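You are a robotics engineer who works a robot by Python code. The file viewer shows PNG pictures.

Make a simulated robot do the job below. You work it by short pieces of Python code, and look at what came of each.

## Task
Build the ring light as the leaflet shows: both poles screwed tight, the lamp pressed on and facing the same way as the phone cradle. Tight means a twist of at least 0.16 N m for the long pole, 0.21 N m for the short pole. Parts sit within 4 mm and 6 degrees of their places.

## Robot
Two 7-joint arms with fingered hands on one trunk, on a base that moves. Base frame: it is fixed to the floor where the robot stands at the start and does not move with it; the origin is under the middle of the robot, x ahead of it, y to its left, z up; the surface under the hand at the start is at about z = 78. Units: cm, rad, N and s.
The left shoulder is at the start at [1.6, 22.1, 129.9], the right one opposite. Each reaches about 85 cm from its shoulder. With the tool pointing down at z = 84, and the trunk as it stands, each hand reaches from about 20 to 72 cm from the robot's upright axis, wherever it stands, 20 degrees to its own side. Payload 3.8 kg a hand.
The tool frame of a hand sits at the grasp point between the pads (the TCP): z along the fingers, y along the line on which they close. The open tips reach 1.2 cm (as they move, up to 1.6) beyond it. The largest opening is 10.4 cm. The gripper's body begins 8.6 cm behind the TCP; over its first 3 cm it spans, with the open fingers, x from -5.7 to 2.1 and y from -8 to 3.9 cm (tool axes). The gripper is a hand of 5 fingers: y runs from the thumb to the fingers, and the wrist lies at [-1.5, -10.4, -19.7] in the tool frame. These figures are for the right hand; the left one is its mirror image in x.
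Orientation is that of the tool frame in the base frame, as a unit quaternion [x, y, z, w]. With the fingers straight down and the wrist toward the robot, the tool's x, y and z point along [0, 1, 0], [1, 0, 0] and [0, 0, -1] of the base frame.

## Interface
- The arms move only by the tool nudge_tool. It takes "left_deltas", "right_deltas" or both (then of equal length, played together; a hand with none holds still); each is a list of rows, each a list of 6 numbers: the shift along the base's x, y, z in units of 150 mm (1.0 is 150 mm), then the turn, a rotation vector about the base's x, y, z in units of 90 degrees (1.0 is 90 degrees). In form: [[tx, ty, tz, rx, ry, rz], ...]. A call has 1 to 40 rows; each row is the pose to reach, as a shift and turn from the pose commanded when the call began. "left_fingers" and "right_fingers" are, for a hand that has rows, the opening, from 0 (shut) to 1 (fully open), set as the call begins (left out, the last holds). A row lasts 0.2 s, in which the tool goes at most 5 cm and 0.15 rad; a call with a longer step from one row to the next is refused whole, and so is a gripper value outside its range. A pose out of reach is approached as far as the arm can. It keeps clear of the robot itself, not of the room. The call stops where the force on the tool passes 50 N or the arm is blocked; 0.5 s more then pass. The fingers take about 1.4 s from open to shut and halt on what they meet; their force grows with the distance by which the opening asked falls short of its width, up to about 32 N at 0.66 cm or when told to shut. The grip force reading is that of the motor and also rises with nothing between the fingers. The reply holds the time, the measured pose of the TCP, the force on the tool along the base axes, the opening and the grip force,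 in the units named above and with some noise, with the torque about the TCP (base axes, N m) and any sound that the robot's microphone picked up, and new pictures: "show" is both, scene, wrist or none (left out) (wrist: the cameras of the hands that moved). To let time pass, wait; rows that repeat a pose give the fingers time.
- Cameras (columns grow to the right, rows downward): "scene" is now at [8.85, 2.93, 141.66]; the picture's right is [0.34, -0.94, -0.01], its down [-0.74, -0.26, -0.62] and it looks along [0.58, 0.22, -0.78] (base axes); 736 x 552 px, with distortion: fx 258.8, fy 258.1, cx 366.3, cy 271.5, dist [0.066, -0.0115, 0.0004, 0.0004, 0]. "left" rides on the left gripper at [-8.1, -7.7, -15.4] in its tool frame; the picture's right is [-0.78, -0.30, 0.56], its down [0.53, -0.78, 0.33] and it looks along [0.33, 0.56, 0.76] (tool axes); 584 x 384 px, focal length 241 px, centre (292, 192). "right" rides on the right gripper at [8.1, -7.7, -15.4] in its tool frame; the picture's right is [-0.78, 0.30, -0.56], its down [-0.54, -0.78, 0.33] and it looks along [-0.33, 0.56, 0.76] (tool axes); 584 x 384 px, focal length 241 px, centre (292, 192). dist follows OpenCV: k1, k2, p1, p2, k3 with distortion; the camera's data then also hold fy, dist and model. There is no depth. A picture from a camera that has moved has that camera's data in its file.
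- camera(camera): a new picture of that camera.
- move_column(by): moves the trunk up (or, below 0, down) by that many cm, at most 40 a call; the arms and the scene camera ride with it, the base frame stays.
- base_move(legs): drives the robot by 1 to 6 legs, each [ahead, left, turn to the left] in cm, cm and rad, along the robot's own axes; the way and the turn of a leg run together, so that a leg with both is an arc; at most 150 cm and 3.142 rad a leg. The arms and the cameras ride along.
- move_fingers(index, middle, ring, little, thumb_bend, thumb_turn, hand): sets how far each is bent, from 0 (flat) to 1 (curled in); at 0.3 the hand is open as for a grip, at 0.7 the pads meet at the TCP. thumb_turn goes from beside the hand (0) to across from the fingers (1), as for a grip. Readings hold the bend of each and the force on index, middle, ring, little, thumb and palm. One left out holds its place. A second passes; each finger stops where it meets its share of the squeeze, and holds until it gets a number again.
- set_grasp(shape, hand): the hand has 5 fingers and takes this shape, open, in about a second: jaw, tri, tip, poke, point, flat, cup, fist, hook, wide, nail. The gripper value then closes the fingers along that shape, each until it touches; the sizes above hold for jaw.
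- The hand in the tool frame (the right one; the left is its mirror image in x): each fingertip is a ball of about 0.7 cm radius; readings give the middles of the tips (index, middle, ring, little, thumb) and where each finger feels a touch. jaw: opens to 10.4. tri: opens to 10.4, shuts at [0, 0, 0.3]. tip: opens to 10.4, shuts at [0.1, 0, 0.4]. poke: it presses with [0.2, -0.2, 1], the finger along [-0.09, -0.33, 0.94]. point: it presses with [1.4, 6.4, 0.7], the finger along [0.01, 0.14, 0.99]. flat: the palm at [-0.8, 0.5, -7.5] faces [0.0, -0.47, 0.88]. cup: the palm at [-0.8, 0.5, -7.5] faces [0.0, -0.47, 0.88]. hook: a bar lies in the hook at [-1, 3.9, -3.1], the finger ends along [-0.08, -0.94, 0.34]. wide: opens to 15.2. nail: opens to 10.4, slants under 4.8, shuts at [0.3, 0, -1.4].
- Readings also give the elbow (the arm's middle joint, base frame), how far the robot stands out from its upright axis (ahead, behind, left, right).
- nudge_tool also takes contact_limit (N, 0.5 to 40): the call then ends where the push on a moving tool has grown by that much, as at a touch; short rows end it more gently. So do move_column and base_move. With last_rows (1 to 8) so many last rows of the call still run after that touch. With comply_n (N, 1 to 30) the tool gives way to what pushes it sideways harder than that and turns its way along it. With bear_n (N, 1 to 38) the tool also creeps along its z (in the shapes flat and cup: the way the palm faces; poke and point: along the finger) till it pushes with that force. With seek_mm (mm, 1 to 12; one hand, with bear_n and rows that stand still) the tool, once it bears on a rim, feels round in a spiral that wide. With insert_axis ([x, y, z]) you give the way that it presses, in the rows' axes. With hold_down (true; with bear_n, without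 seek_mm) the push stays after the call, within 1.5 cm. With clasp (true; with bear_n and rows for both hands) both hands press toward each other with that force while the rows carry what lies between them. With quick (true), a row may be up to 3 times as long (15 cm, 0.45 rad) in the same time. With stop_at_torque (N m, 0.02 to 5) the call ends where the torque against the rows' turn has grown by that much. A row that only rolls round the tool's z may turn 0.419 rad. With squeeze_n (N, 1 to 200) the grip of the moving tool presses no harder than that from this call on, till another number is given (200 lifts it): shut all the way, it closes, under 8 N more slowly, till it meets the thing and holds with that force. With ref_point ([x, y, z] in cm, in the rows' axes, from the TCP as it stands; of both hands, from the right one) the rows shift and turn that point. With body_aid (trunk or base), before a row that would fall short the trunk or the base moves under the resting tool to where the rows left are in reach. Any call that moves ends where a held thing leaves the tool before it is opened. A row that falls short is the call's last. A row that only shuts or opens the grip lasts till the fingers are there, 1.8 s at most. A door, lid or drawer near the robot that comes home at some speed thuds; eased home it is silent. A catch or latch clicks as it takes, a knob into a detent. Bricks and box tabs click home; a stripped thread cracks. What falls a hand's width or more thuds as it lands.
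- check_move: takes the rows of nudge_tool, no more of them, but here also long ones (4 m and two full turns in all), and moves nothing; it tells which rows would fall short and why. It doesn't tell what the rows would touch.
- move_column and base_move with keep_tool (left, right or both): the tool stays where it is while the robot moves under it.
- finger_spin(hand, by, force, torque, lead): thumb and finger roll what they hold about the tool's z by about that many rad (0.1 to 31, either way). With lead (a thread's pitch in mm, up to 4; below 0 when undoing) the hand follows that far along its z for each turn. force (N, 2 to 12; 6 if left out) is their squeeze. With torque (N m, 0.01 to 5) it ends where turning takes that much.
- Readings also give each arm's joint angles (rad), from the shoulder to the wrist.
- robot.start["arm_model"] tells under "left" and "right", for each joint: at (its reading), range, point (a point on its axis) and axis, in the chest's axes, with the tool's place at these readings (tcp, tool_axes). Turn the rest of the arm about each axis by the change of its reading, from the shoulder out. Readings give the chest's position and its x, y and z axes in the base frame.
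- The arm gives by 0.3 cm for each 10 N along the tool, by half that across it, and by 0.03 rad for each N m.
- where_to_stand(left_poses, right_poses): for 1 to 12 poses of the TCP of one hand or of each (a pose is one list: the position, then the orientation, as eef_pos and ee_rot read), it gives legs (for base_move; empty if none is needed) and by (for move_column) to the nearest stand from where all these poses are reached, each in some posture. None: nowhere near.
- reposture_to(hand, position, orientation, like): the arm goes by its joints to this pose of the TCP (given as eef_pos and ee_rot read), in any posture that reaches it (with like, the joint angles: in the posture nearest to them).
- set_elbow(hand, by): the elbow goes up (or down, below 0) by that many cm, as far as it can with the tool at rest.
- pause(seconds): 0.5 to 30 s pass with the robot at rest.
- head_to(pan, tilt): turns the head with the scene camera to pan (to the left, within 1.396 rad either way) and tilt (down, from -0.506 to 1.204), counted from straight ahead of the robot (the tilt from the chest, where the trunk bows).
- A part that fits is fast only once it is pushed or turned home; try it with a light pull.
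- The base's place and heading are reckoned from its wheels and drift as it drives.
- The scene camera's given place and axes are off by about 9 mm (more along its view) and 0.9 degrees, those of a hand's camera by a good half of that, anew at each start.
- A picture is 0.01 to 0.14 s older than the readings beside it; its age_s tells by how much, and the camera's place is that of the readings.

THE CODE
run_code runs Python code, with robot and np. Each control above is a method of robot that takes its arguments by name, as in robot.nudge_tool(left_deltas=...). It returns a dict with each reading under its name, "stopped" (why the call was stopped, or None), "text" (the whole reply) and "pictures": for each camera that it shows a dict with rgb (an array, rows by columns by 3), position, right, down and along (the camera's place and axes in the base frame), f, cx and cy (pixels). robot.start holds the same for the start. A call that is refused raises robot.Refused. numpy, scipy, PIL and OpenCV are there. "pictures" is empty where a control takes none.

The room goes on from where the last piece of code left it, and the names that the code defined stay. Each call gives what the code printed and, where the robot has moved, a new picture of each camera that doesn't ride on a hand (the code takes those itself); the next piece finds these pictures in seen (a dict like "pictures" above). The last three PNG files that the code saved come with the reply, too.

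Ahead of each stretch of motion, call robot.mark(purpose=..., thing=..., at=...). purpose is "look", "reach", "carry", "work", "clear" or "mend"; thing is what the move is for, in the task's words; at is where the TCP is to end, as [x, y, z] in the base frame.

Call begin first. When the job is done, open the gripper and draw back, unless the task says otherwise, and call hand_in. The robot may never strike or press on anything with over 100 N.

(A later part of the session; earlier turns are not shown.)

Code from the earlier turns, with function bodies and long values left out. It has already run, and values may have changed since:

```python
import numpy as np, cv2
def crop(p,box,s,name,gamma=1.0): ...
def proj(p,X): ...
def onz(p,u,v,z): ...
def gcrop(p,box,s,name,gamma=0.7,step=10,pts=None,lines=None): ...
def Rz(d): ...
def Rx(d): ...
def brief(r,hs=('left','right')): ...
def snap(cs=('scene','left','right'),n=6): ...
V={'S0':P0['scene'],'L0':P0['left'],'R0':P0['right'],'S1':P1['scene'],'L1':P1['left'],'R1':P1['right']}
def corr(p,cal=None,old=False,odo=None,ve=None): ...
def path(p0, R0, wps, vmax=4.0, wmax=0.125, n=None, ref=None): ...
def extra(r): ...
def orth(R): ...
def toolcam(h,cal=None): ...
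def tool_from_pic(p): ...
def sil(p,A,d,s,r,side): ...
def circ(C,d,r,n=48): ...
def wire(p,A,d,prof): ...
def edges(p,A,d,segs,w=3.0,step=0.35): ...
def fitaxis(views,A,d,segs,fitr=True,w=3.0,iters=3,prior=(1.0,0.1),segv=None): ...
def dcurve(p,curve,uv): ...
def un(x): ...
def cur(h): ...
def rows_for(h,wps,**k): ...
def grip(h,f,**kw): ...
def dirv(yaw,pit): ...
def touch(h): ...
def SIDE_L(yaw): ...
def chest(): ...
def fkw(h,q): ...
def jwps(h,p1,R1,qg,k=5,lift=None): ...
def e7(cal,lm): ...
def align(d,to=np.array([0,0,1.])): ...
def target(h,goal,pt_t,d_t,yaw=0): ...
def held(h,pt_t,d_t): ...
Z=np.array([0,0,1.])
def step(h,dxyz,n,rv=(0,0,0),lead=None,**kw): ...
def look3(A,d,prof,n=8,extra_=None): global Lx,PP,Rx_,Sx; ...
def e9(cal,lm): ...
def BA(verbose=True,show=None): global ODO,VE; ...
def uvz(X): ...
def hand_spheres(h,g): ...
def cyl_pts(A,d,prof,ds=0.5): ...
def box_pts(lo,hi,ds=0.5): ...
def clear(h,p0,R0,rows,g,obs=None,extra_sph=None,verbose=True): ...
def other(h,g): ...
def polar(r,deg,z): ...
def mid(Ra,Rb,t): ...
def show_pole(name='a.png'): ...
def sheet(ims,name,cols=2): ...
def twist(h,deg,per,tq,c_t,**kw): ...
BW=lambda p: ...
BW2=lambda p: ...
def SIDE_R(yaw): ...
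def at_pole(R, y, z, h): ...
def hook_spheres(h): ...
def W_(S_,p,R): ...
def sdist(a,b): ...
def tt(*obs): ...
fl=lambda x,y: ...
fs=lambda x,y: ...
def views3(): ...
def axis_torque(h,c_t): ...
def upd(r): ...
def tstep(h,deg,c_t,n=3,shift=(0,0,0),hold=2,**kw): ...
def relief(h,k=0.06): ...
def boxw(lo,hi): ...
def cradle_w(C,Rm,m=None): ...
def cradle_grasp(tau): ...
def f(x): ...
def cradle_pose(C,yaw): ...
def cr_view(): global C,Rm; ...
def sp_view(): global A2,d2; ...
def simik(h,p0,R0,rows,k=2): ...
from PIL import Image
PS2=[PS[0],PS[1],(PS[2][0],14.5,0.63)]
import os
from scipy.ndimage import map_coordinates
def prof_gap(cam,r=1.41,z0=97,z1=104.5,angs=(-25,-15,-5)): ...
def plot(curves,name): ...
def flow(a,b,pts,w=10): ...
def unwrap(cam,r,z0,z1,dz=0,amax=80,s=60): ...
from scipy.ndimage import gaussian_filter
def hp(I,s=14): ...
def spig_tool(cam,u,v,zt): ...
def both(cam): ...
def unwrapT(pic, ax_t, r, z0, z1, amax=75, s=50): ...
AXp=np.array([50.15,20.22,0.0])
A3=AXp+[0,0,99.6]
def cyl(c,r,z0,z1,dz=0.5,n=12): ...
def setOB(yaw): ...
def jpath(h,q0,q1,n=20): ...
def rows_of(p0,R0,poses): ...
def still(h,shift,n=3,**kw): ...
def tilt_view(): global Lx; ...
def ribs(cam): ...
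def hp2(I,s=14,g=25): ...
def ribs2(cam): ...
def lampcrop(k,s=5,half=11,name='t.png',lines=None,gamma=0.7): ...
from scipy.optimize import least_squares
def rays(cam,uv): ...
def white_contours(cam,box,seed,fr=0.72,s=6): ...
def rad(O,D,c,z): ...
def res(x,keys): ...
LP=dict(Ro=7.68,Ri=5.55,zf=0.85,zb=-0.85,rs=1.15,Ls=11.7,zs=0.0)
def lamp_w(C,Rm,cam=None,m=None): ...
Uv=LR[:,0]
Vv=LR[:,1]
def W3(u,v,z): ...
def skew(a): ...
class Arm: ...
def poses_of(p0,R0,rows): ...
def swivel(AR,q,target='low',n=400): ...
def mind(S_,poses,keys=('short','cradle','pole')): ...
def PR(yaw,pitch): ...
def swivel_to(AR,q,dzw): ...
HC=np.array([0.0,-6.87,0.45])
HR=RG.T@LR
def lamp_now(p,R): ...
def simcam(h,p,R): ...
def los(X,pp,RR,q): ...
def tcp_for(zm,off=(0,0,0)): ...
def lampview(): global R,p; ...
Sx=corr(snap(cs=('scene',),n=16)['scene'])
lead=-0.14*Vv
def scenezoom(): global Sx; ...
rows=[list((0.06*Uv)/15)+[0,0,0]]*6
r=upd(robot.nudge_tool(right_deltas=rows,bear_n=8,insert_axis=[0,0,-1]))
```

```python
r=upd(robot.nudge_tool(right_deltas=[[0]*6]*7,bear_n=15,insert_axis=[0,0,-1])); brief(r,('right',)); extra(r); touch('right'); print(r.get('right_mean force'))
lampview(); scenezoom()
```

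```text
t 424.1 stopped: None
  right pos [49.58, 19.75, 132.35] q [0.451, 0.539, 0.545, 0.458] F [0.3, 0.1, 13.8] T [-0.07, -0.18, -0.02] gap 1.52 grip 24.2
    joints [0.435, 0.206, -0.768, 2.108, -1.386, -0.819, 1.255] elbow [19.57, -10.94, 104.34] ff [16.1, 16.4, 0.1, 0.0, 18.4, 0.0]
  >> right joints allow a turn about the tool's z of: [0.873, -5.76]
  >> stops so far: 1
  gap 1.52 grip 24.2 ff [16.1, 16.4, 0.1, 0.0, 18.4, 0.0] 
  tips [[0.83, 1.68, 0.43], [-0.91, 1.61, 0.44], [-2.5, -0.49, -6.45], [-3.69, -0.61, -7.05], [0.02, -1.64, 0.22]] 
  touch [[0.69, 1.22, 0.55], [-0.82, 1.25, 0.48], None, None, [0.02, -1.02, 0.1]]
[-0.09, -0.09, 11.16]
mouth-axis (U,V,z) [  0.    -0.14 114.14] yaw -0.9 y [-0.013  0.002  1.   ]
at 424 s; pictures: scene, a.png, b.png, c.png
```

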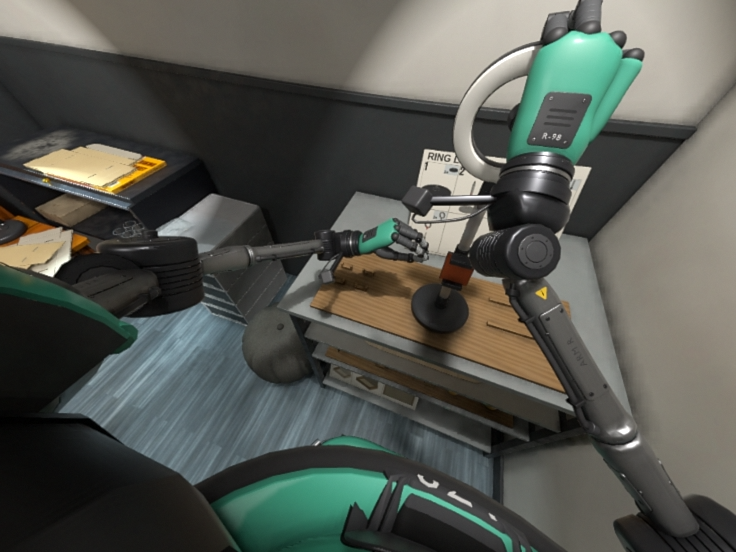

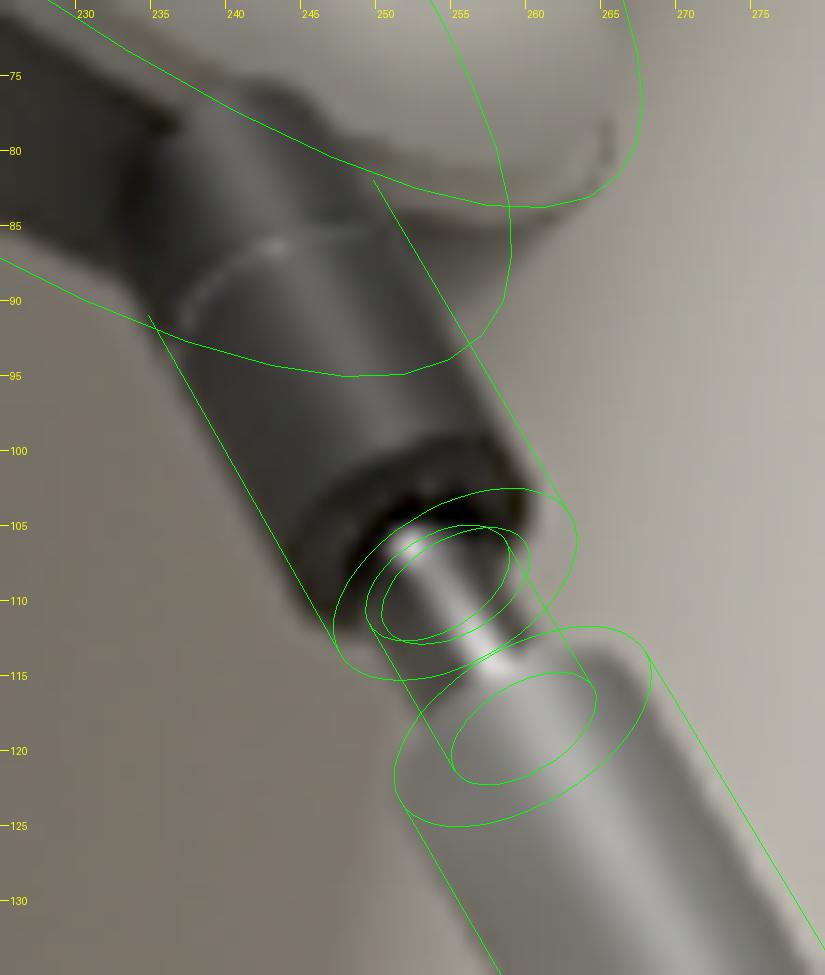

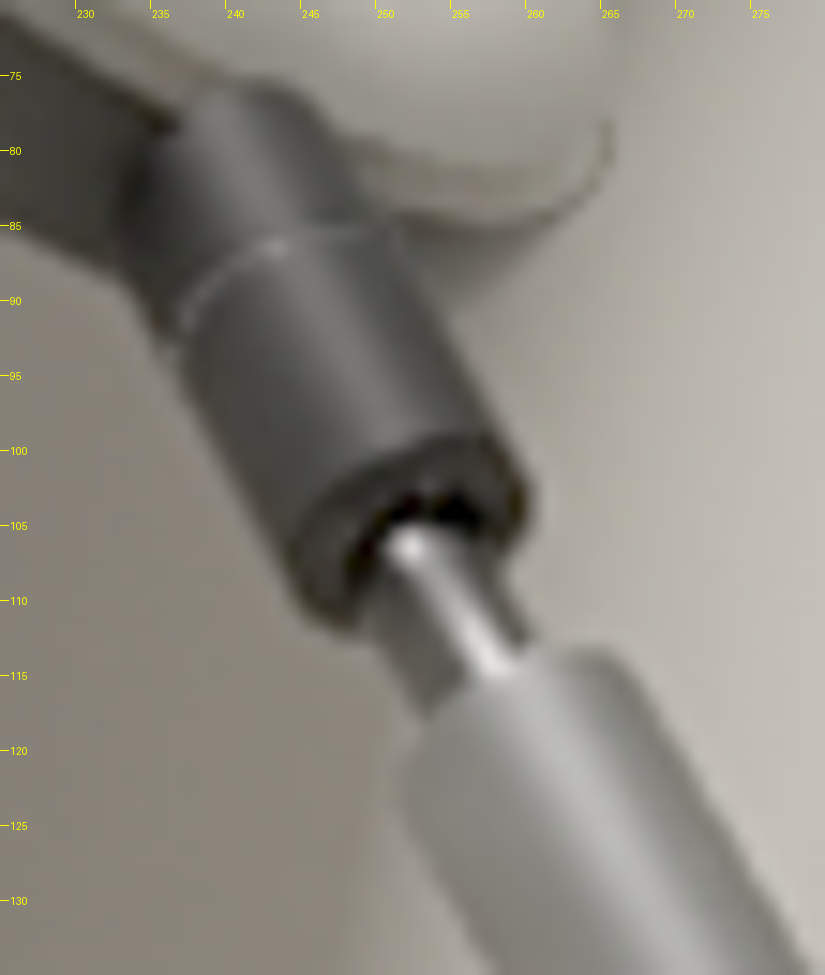

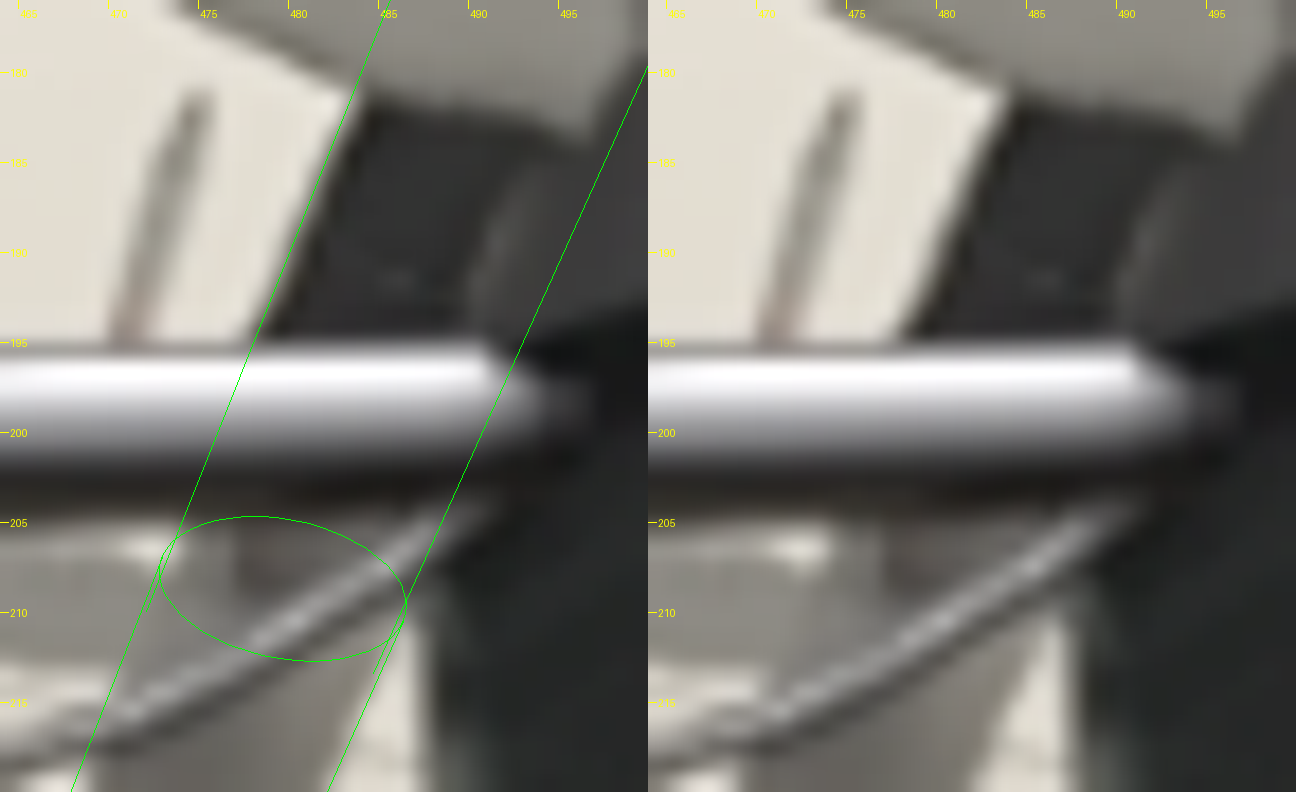

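```python
def edge_off(cam,c0,r,zs,side,w=3.0):
    # lateral offset (cm, + = away from the axis) of the true edge from the silhouette of a vertical cylinder
    g=cam['rgb'].astype(float).mean(2); out=[]
    for z in zs:
        c=np.array([c0[0],c0[1],z]); v=c-np.array(cam['position']); v[2]=0; v/=np.linalg.norm(v); n=np.array([v[1],-v[0],0])*side
        t=np.linspace(r-0.45,r+0.45,91); q=proj(cam,c+np.outer(t,n)); I=map_coordinates(g,[q[:,1],q[:,0]],order=3); out.append(I)
    I=np.mean(out,0); dI=np.abs(np.gradient(gaussian_filter(I,2))); k=np.argmax(dI[10:-10])+10; m=dI[k-10:k+11]; m=np.maximum(m-0.5*m.max(),0)
    return round(float((t[k-10:k+11]*m).sum()/m.sum()),3),int(I[5]),int(I[-5])
def report(cam,segs):
    for nm,r,zs in segs:
        a,b=edge_off(cam,AXp,r,zs,1),edge_off(cam,AXp,r,zs,-1); print('  %-8s right'%nm,a,'left',b,'centre(+right) %.3f radius %.3f'%((a[0]-b[0])/2,(a[0]+b[0])/2))
Lx=corr(snap(cs=('left',),n=24)['left']); Sx=corr(snap(cs=('scene',),n=24)['scene'])
print('left'); report(Lx,[('tube lo',1.1,np.arange(105,108,0.1)),('tube hi',1.1,np.arange(110.5,112.3,0.1)),('spigot',0.6,np.arange(113.4,113.85,0.05)),('socket',1.05,np.arange(114.9,116.2,0.1))])
print('scene'); report(Sx,[('tube lo',1.1,np.arange(106,107.5,0.1)),('tube hi',1.1,np.arange(108.5,110,0.1)),('socket',1.05,np.arange(115.7,117.3,0.1))])
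print('scene before'); report(corr(V['S24']),[('tube lo',1.1,np.arange(106,107.5,0.1)),('tube hi',1.1,np.arange(110,112,0.1)),('spigot',0.6,np.arange(113.5,114.0,0.05))])
crop(Lx,(238,92,268,122),30,'a.png',0.4); crop(corr(V['L24']),(240,95,270,125),30,'b.png',0.8)
```

```text
left
  tube lo  right (0.939, 68, 135) left (1.221, 76, 133) centre(+right) -0.141 radius 1.080
  tube hi  right (0.945, 69, 142) left (1.21, 67, 101) centre(+right) -0.133 radius 1.077
  spigot   right (0.438, 70, 116) left (0.682, 47, 71) centre(+right) -0.122 radius 0.560
  socket   right (1.063, 22, 90) left (1.055, 16, 68) centre(+right) 0.004 radius 1.059
scene
  tube lo  right (0.98, 80, 163) left (1.149, 77, 197) centre(+right) -0.085 radius 1.065
  tube hi  right (0.997, 81, 197) left (1.178, 72, 197) centre(+right) -0.090 radius 1.087
  socket   right (0.657, 35, 26) left (1.188, 24, 210) centre(+right) -0.265 radius 0.922
scene before
  tube lo  right (0.989, 89, 195) left (1.141, 92, 197) centre(+right) -0.076 radius 1.065
  tube hi  right (1.018, 95, 195) left (1.128, 94, 161) centre(+right) -0.055 radius 1.073
  spigot   right (0.516, 74, 202) left (0.6, 70, 204) centre(+right) -0.042 radius 0.558
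at 424 s; pictures: a.png, b.png
```

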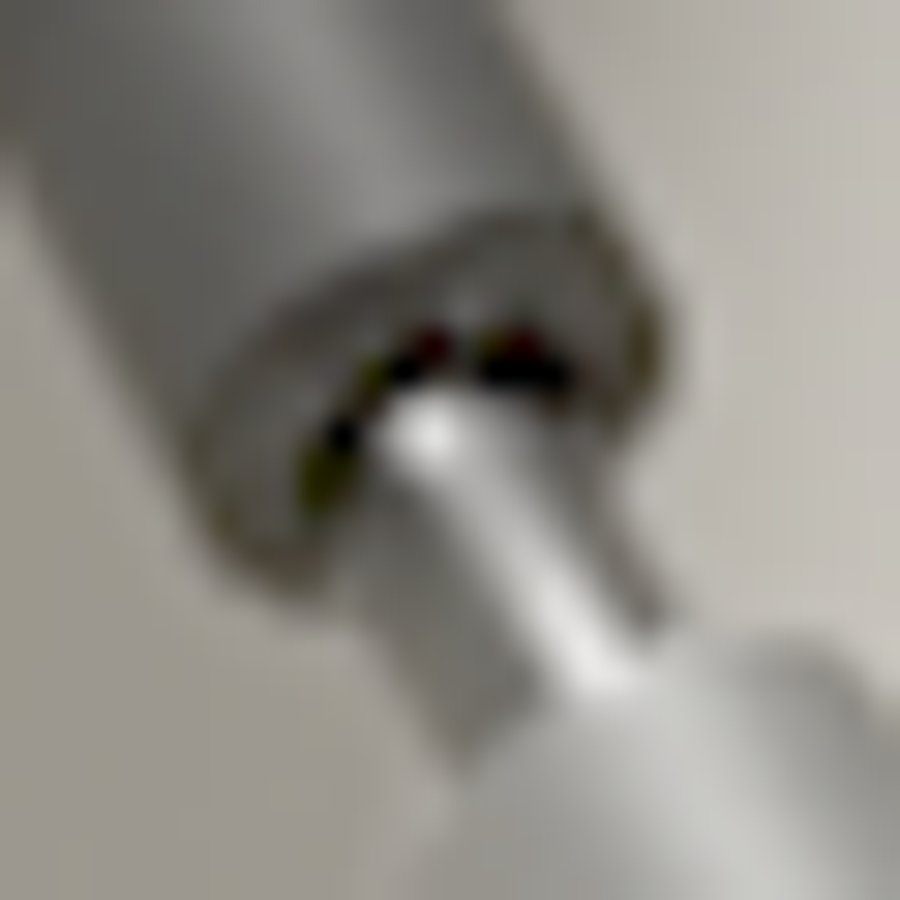

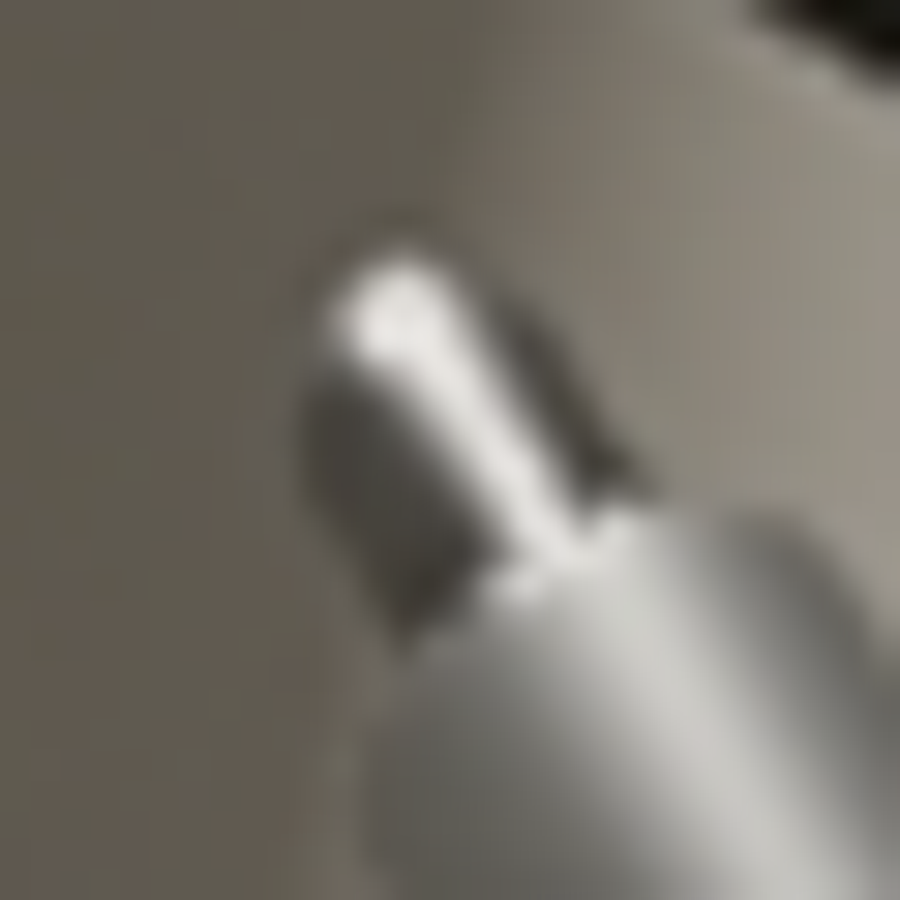

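```python
robot.mark(purpose='mend',thing='lamp',at=list(tcp_for(114.8)))
d=0.14*Uv-0.09*Vv
rows=[[0,0,0.35/15,0,0,0],[0,0,0.7/15,0,0,0],list((d+[0,0,0.95])/15)+[0,0,0],list((d+[0,0,0.95])/15)+[0,0,0]]
r=upd(robot.nudge_tool(right_deltas=rows)); brief(r,('right',)); touch('right')
def measure(zs=0.0):
    global Lx,Sx
    Lx=corr(snap(cs=('left',),n=20)['left']); Sx=corr(snap(cs=('scene',),n=20)['scene'])
    print('left'); report(Lx,[('tube hi',1.1,np.arange(110.5,112.3,0.1)),('spigot',0.6,np.arange(113.4,113.85,0.05)),('socket',1.05,np.arange(115.0,116.2,0.1)+zs)])
    print('scene'); report(Sx,[('tube lo',1.1,np.arange(106,107.5,0.1)),('tube hi',1.1,np.arange(108.5,110,0.1)),('socket',1.05,np.arange(116.6,117.6,0.1)+zs)])
lampview(); scenezoom(); measure(0.3)
```

```text
t 425.7 stopped: None
  right pos [50.11, 19.8, 132.67] q [0.455, 0.543, 0.54, 0.455] F [-0.2, 0.4, -1.1] T [0.01, 0.0, -0.03] gap 1.42 grip 24.2
    joints [0.492, 0.241, -0.798, 2.112, -1.312, -0.873, 1.232] elbow [21.11, -11.45, 104.98] ff [12.4, 10.6, 0.0, 0.0, 24.4, 0.0]
  gap 1.42 grip 24.2 ff [12.4, 10.6, 0.0, 0.0, 24.4, 0.0] 
  tips [[0.9, 1.4, 0.41], [-0.98, 1.22, 0.4], [-2.5, -0.49, -6.45], [-3.69, -0.61, -7.05], [0.2, -1.78, 0.31]] 
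  touch [[0.81, 0.95, 0.34], [-0.82, 0.92, 0.49], None, None, [0.2, -1.44, 0.33]]
mouth-axis (U,V,z) [  0.18  -0.12 114.47] yaw -0.8 y [0.003 0.001 1.   ]
left
  tube hi  right (0.927, 67, 142) left (1.232, 70, 102) centre(+right) -0.152 radius 1.079
  spigot   right (0.419, 61, 117) left (0.706, 56, 70) centre(+right) -0.143 radius 0.562
  socket   right (1.379, 69, 81) left (0.675, 13, 10) centre(+right) 0.352 radius 1.027
scene
  tube lo  right (1.223, 85, 33) left (1.149, 80, 197) centre(+right) 0.037 radius 1.186
  tube hi  right (0.991, 79, 196) left (1.191, 75, 199) centre(+right) -0.100 radius 1.091
  socket   right (0.889, 37, 17) left (0.664, 24, 25) centre(+right) 0.112 radius 0.776
at 426 s; pictures: scene, a.png, b.png, c.png
```

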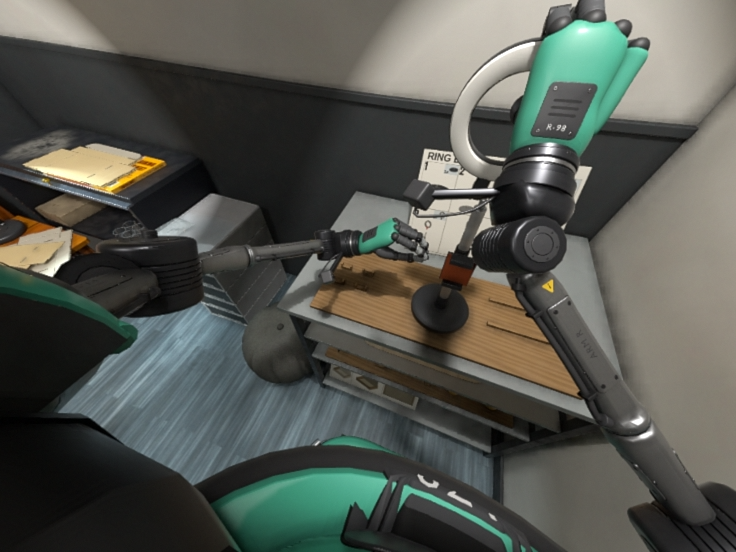

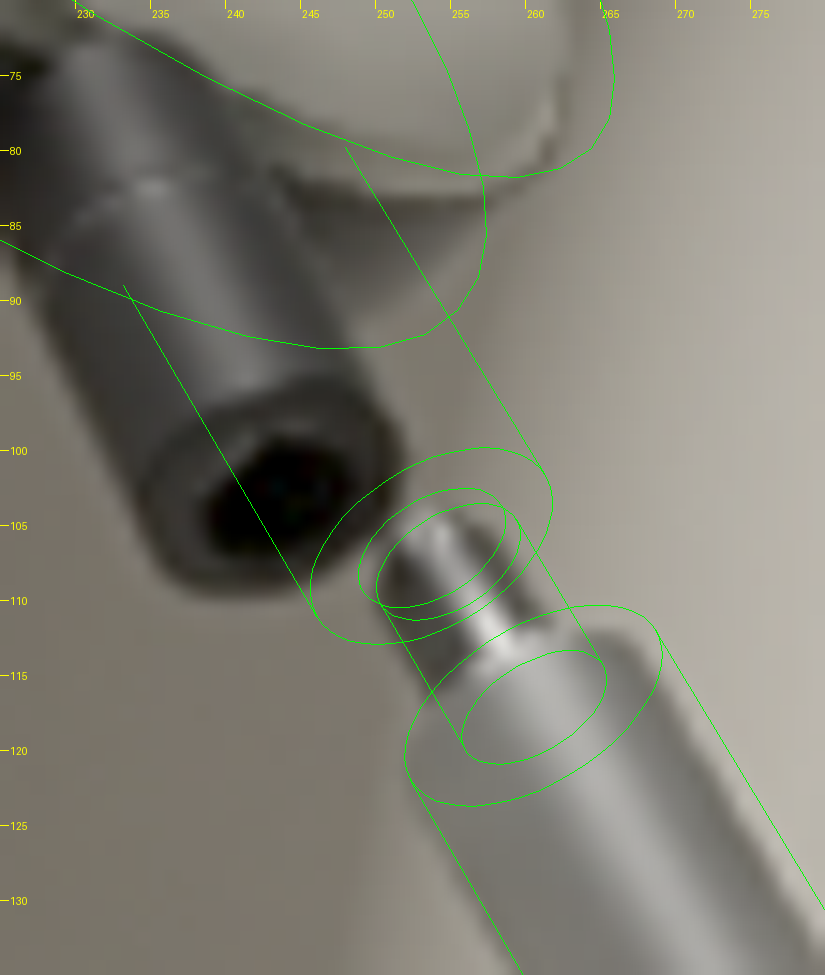

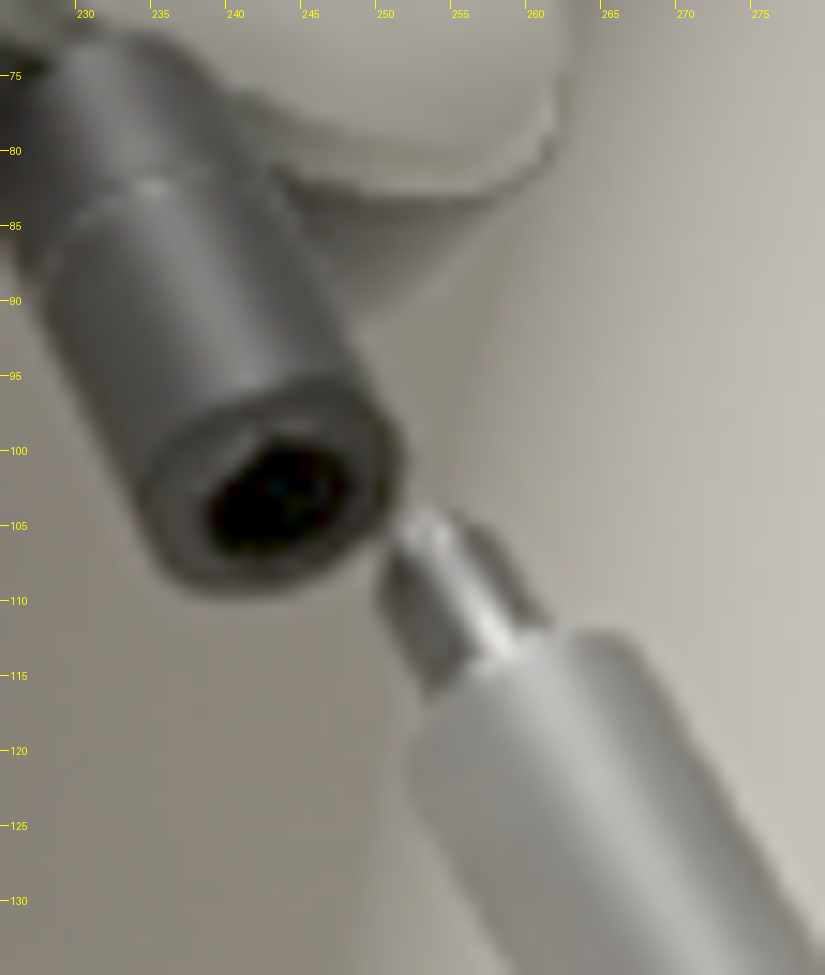

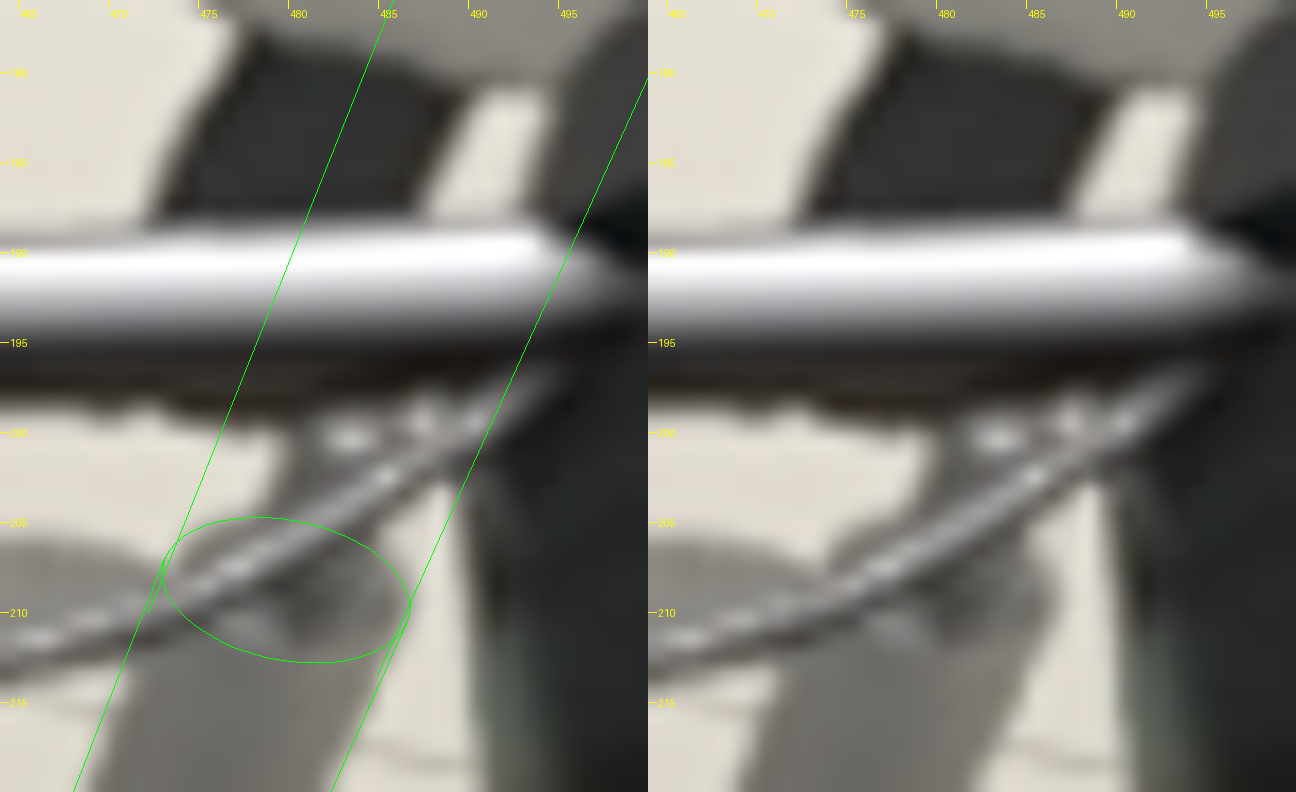

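```python
look3(0,0,0,n=12); p,R=tool_from_pic(PP['right'])
gcrop(Rx_,(60,100,460,384),2.8,'a.png',0.7,20,lines=lamp_w(*lamp_now(p,R),Rx_))
gcrop(Lx,(150,0,290,135),7,'b.png',0.6,10,lines=lamp_w(*lamp_now(p,R),Lx)+wire(Lx,A3,Z,PS2))
gcrop(Sx,(430,20,600,230),5,'c.png',0.6,10,lines=lamp_w(*lamp_now(p,R),Sx)+wire(Sx,A3,Z,PS2))
```

```text
at 426 s; pictures: a.png, b.png, c.png
```

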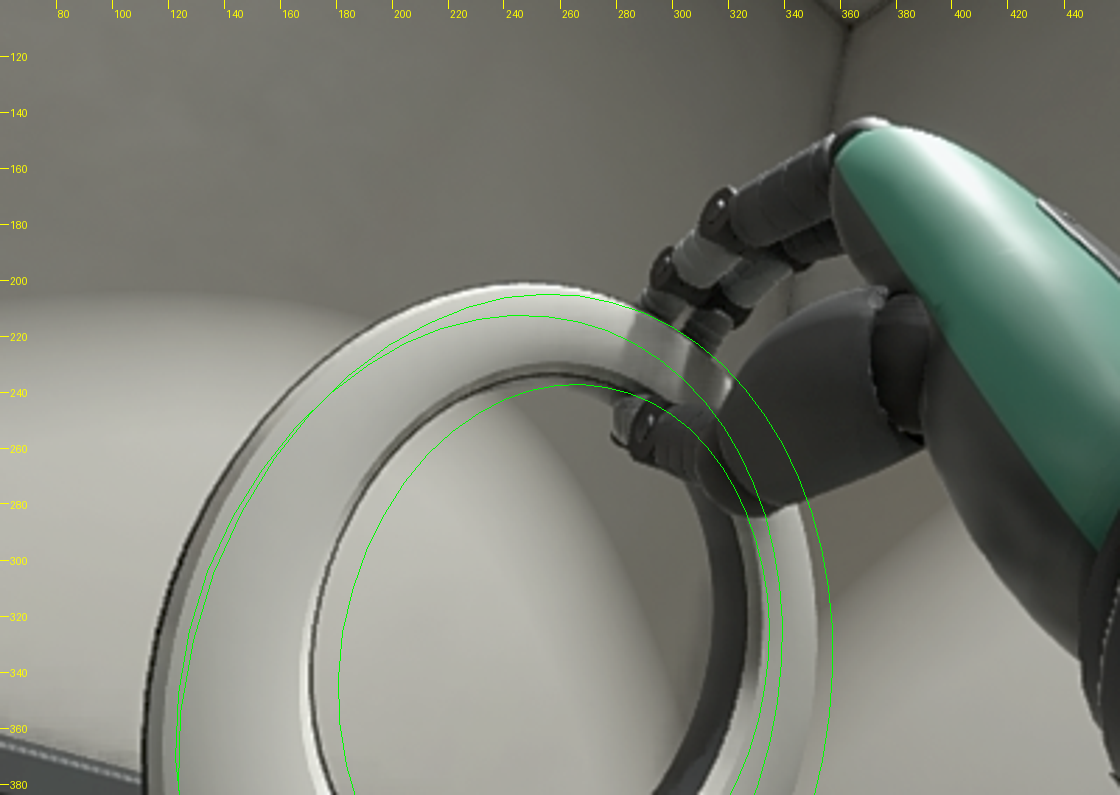

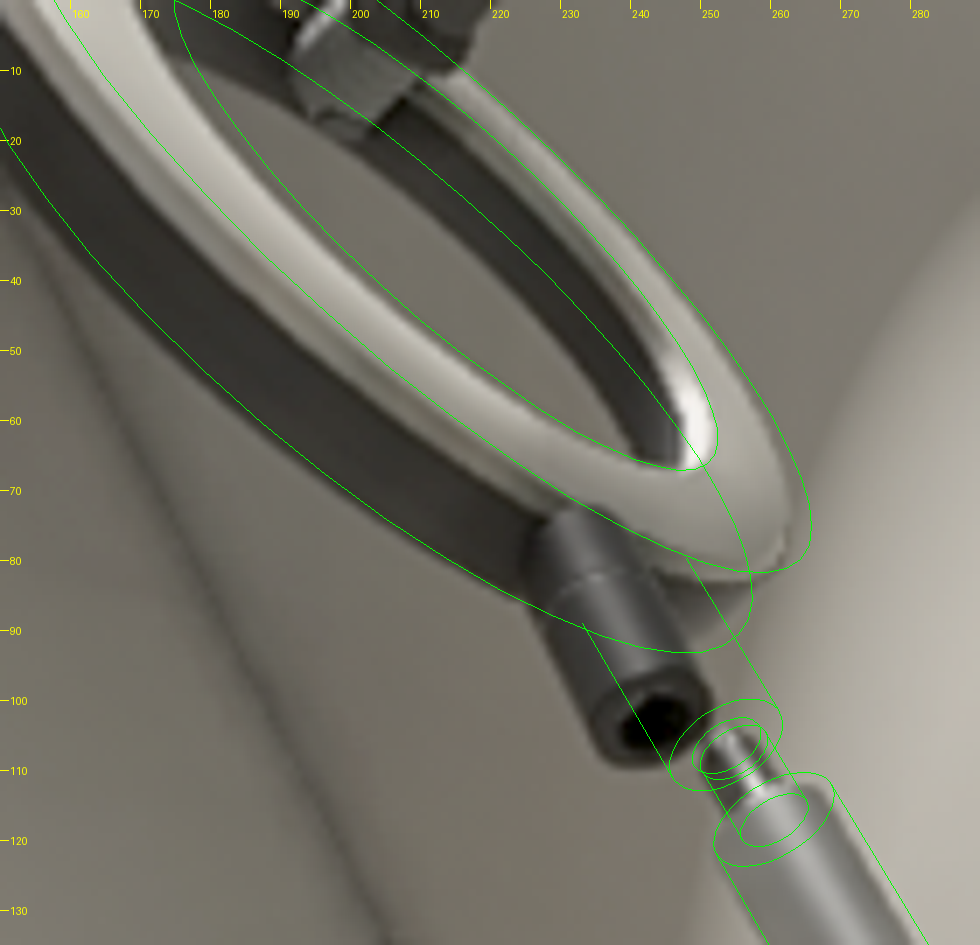

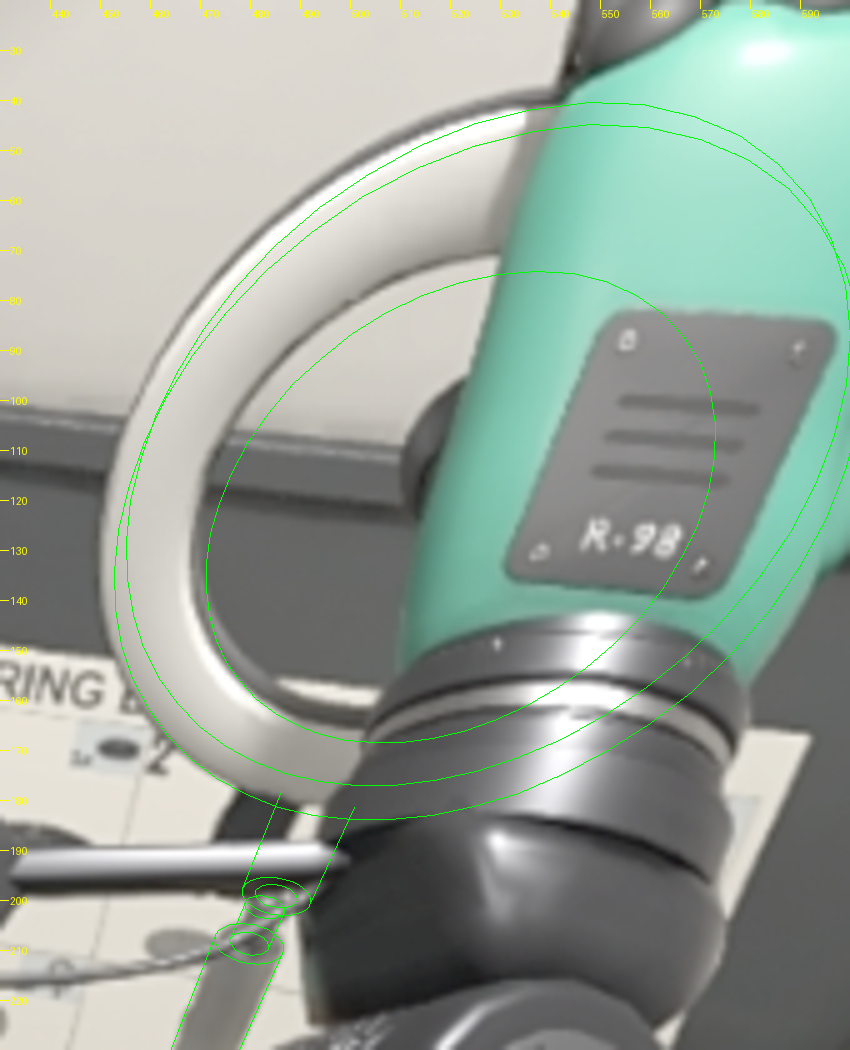

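```python
def fit_lamp(mouthL,sockS,C_t,verbose=True):
    # mouthL: mouth centre px in left; sockS: a px on the socket's centre line in scene; C_t: ring centre guess in tool
    def model(x):
        C=p+R@(C_t+[x[0],x[1],x[2]]); Rm=R@Rz(x[3])@Rx(x[4])@HR; return C,Rm
    def f(x):
        C,Rm=model(x); m=C-LP['Ls']*Rm[:,0]; e=list(proj(Lx,m)[0]-mouthL)
        q=proj(Sx,np.array([m,m+3*Rm[:,0]])); d=(q[1]-q[0])/np.linalg.norm(q[1]-q[0]); w=np.array(sockS)-q[0]; e.append(w[0]*d[1]-w[1]*d[0])
        return np.r_[np.array(e)/0.3,x[:3]/0.12]
    s=least_squares(f,np.zeros(5)); C,Rm=model(s.x); m=C-LP['Ls']*Rm[:,0]
    if verbose: print(s.x.round(2),s.fun.round(1),'mouth',uvz(m-AXp).round(2),'centre',uvz(C-AXp).round(2),'axis',uvz(Rm[:,0]).round(3))
    return C,Rm,m
C,Rm,m=fit_lamp((243.0,102.5),(481.2,184),HC+[0.45,0.05,0])
gcrop(Rx_,(60,100,460,384),2.8,'a.png',0.7,20,lines=lamp_w(C,Rm,Rx_))
gcrop(Lx,(150,0,290,135),7,'b.png',0.6,10,lines=lamp_w(C,Rm,Lx)+wire(Lx,A3,Z,PS2))
gcrop(Sx,(430,20,600,230),5,'c.png',0.6,10,lines=lamp_w(C,Rm,Sx)+wire(Sx,A3,Z,PS2))
```

```text
[-0.    0.01 -0.    6.64  0.08] [ 0.   0.  -0.  -0.   0.1 -0. ] mouth [  0.19   1.54 114.6 ] centre [  0.22   0.24 125.87] axis [ 0.003 -0.114  0.993]
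at 426 s; pictures: a.png, b.png, c.png
```

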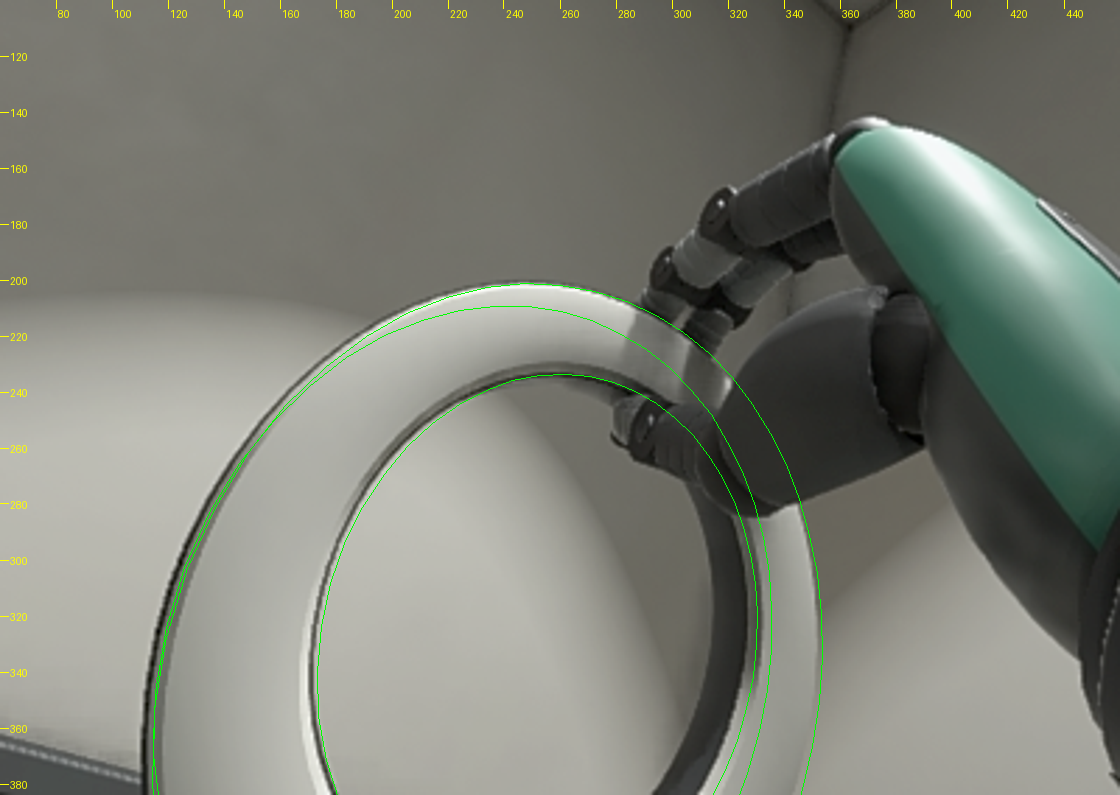

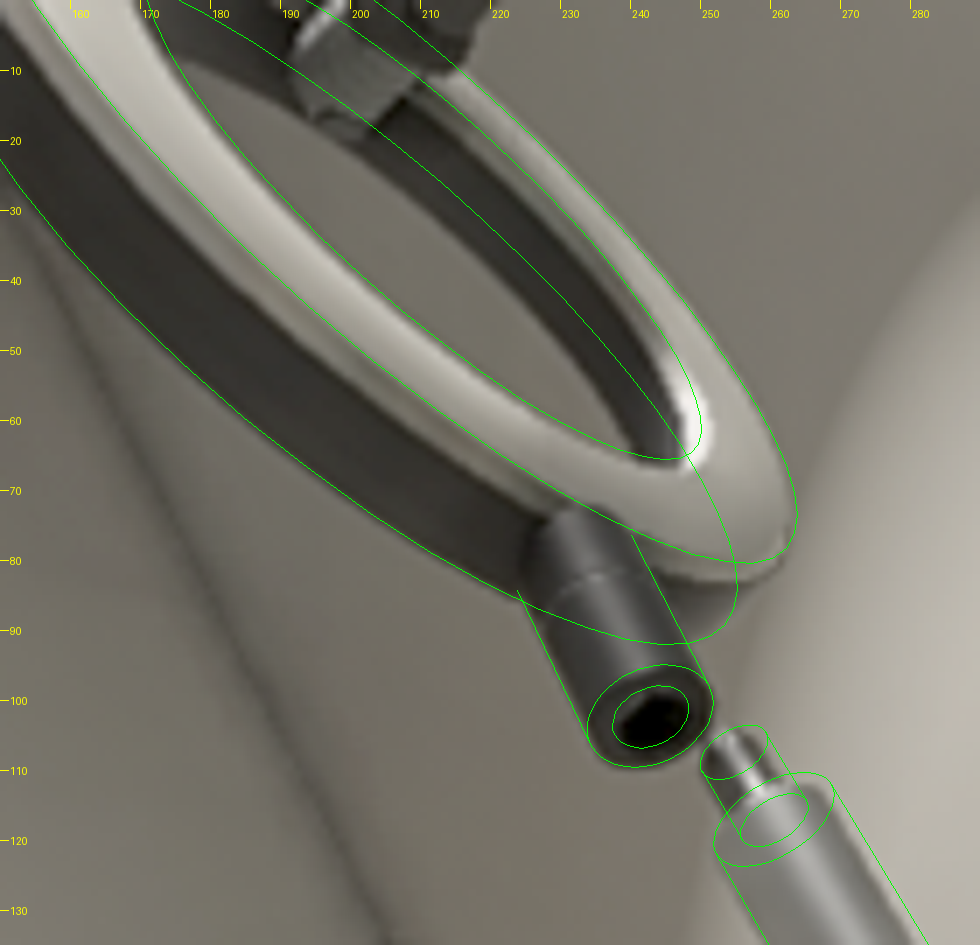

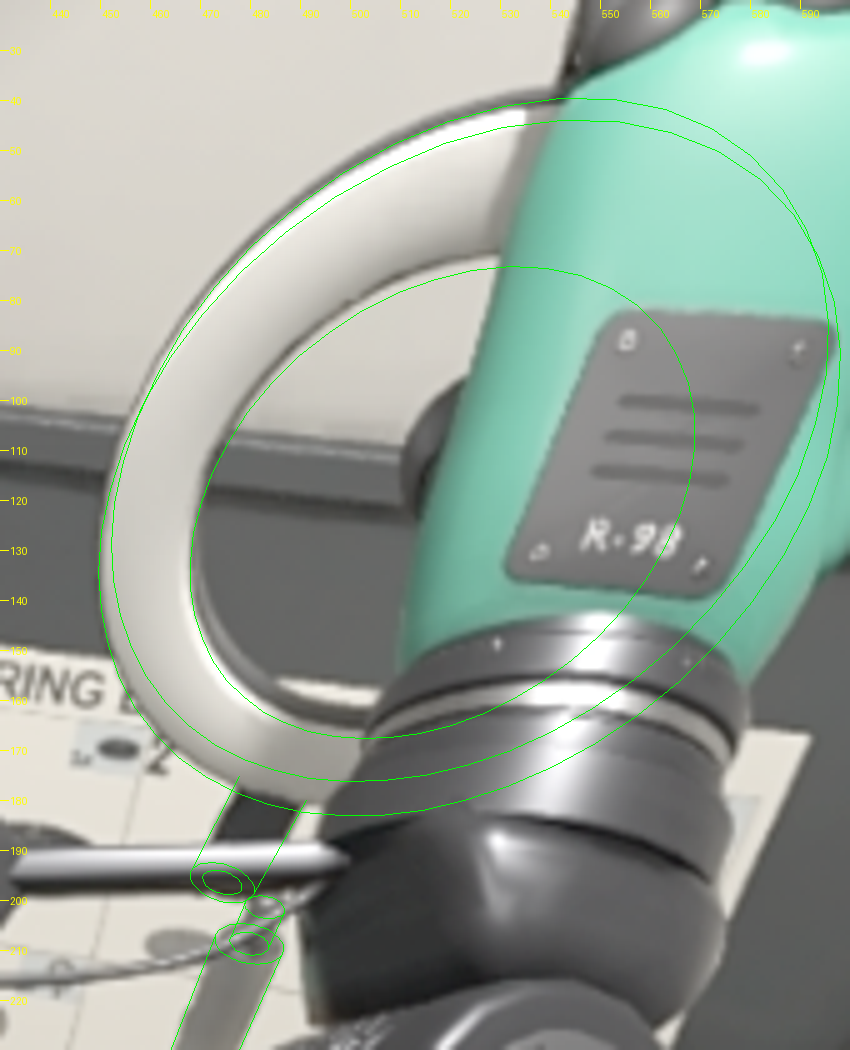

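```python
r=step('right',[0,0,0.8],2); touch('right')
look3(0,0,0,n=12); p,R=tool_from_pic(PP['right'])
C1=C+[0,0,0.8]
gcrop(Lx,(215,60,275,125),14,'b.png',0.55,5,lines=lamp_w(C1,Rm,Lx)+wire(Lx,A3,Z,PS2))
gcrop(Sx,(460,165,505,215),18,'c.png',0.7,5,lines=lamp_w(C1,Rm,Sx)+wire(Sx,A3,Z,PS2))
gcrop(Rx_,(60,100,460,384),2.8,'a.png',0.7,20,lines=lamp_w(p+R@(HC+[0.6,0.05,0]),Rm,Rx_))
```

```text
t 426.6 stopped: None
  right pos [49.91, 19.78, 133.52] q [0.454, 0.543, 0.541, 0.454] F [0.2, -0.9, -1.5] T [-0.01, -0.02, 0.0] gap 1.46 grip 24.0
    joints [0.504, 0.23, -0.791, 2.119, -1.286, -0.871, 1.203] elbow [21.48, -11.45, 105.1] ff [12.2, 9.8, 0.0, 0.0, 24.4, 0.0]
  >> right joints allow a turn about the tool's z of: [0.873, -5.76]
  >> stops so far: 1
  gap 1.46 grip 24.0 ff [12.2, 9.8, 0.0, 0.0, 24.4, 0.0] 
  tips [[0.9, 1.4, 0.41], [-1.1, 1.31, 0.37], [-2.5, -0.49, -6.45], [-3.69, -0.61, -7.05], [0.08, -1.8, 0.37]] 
  touch [[0.87, 0.99, 0.42], [-0.95, 0.86, 0.37], None, None, [0.1, -1.42, 0.28]]
at 427 s; pictures: scene, b.png, c.png, a.png
```

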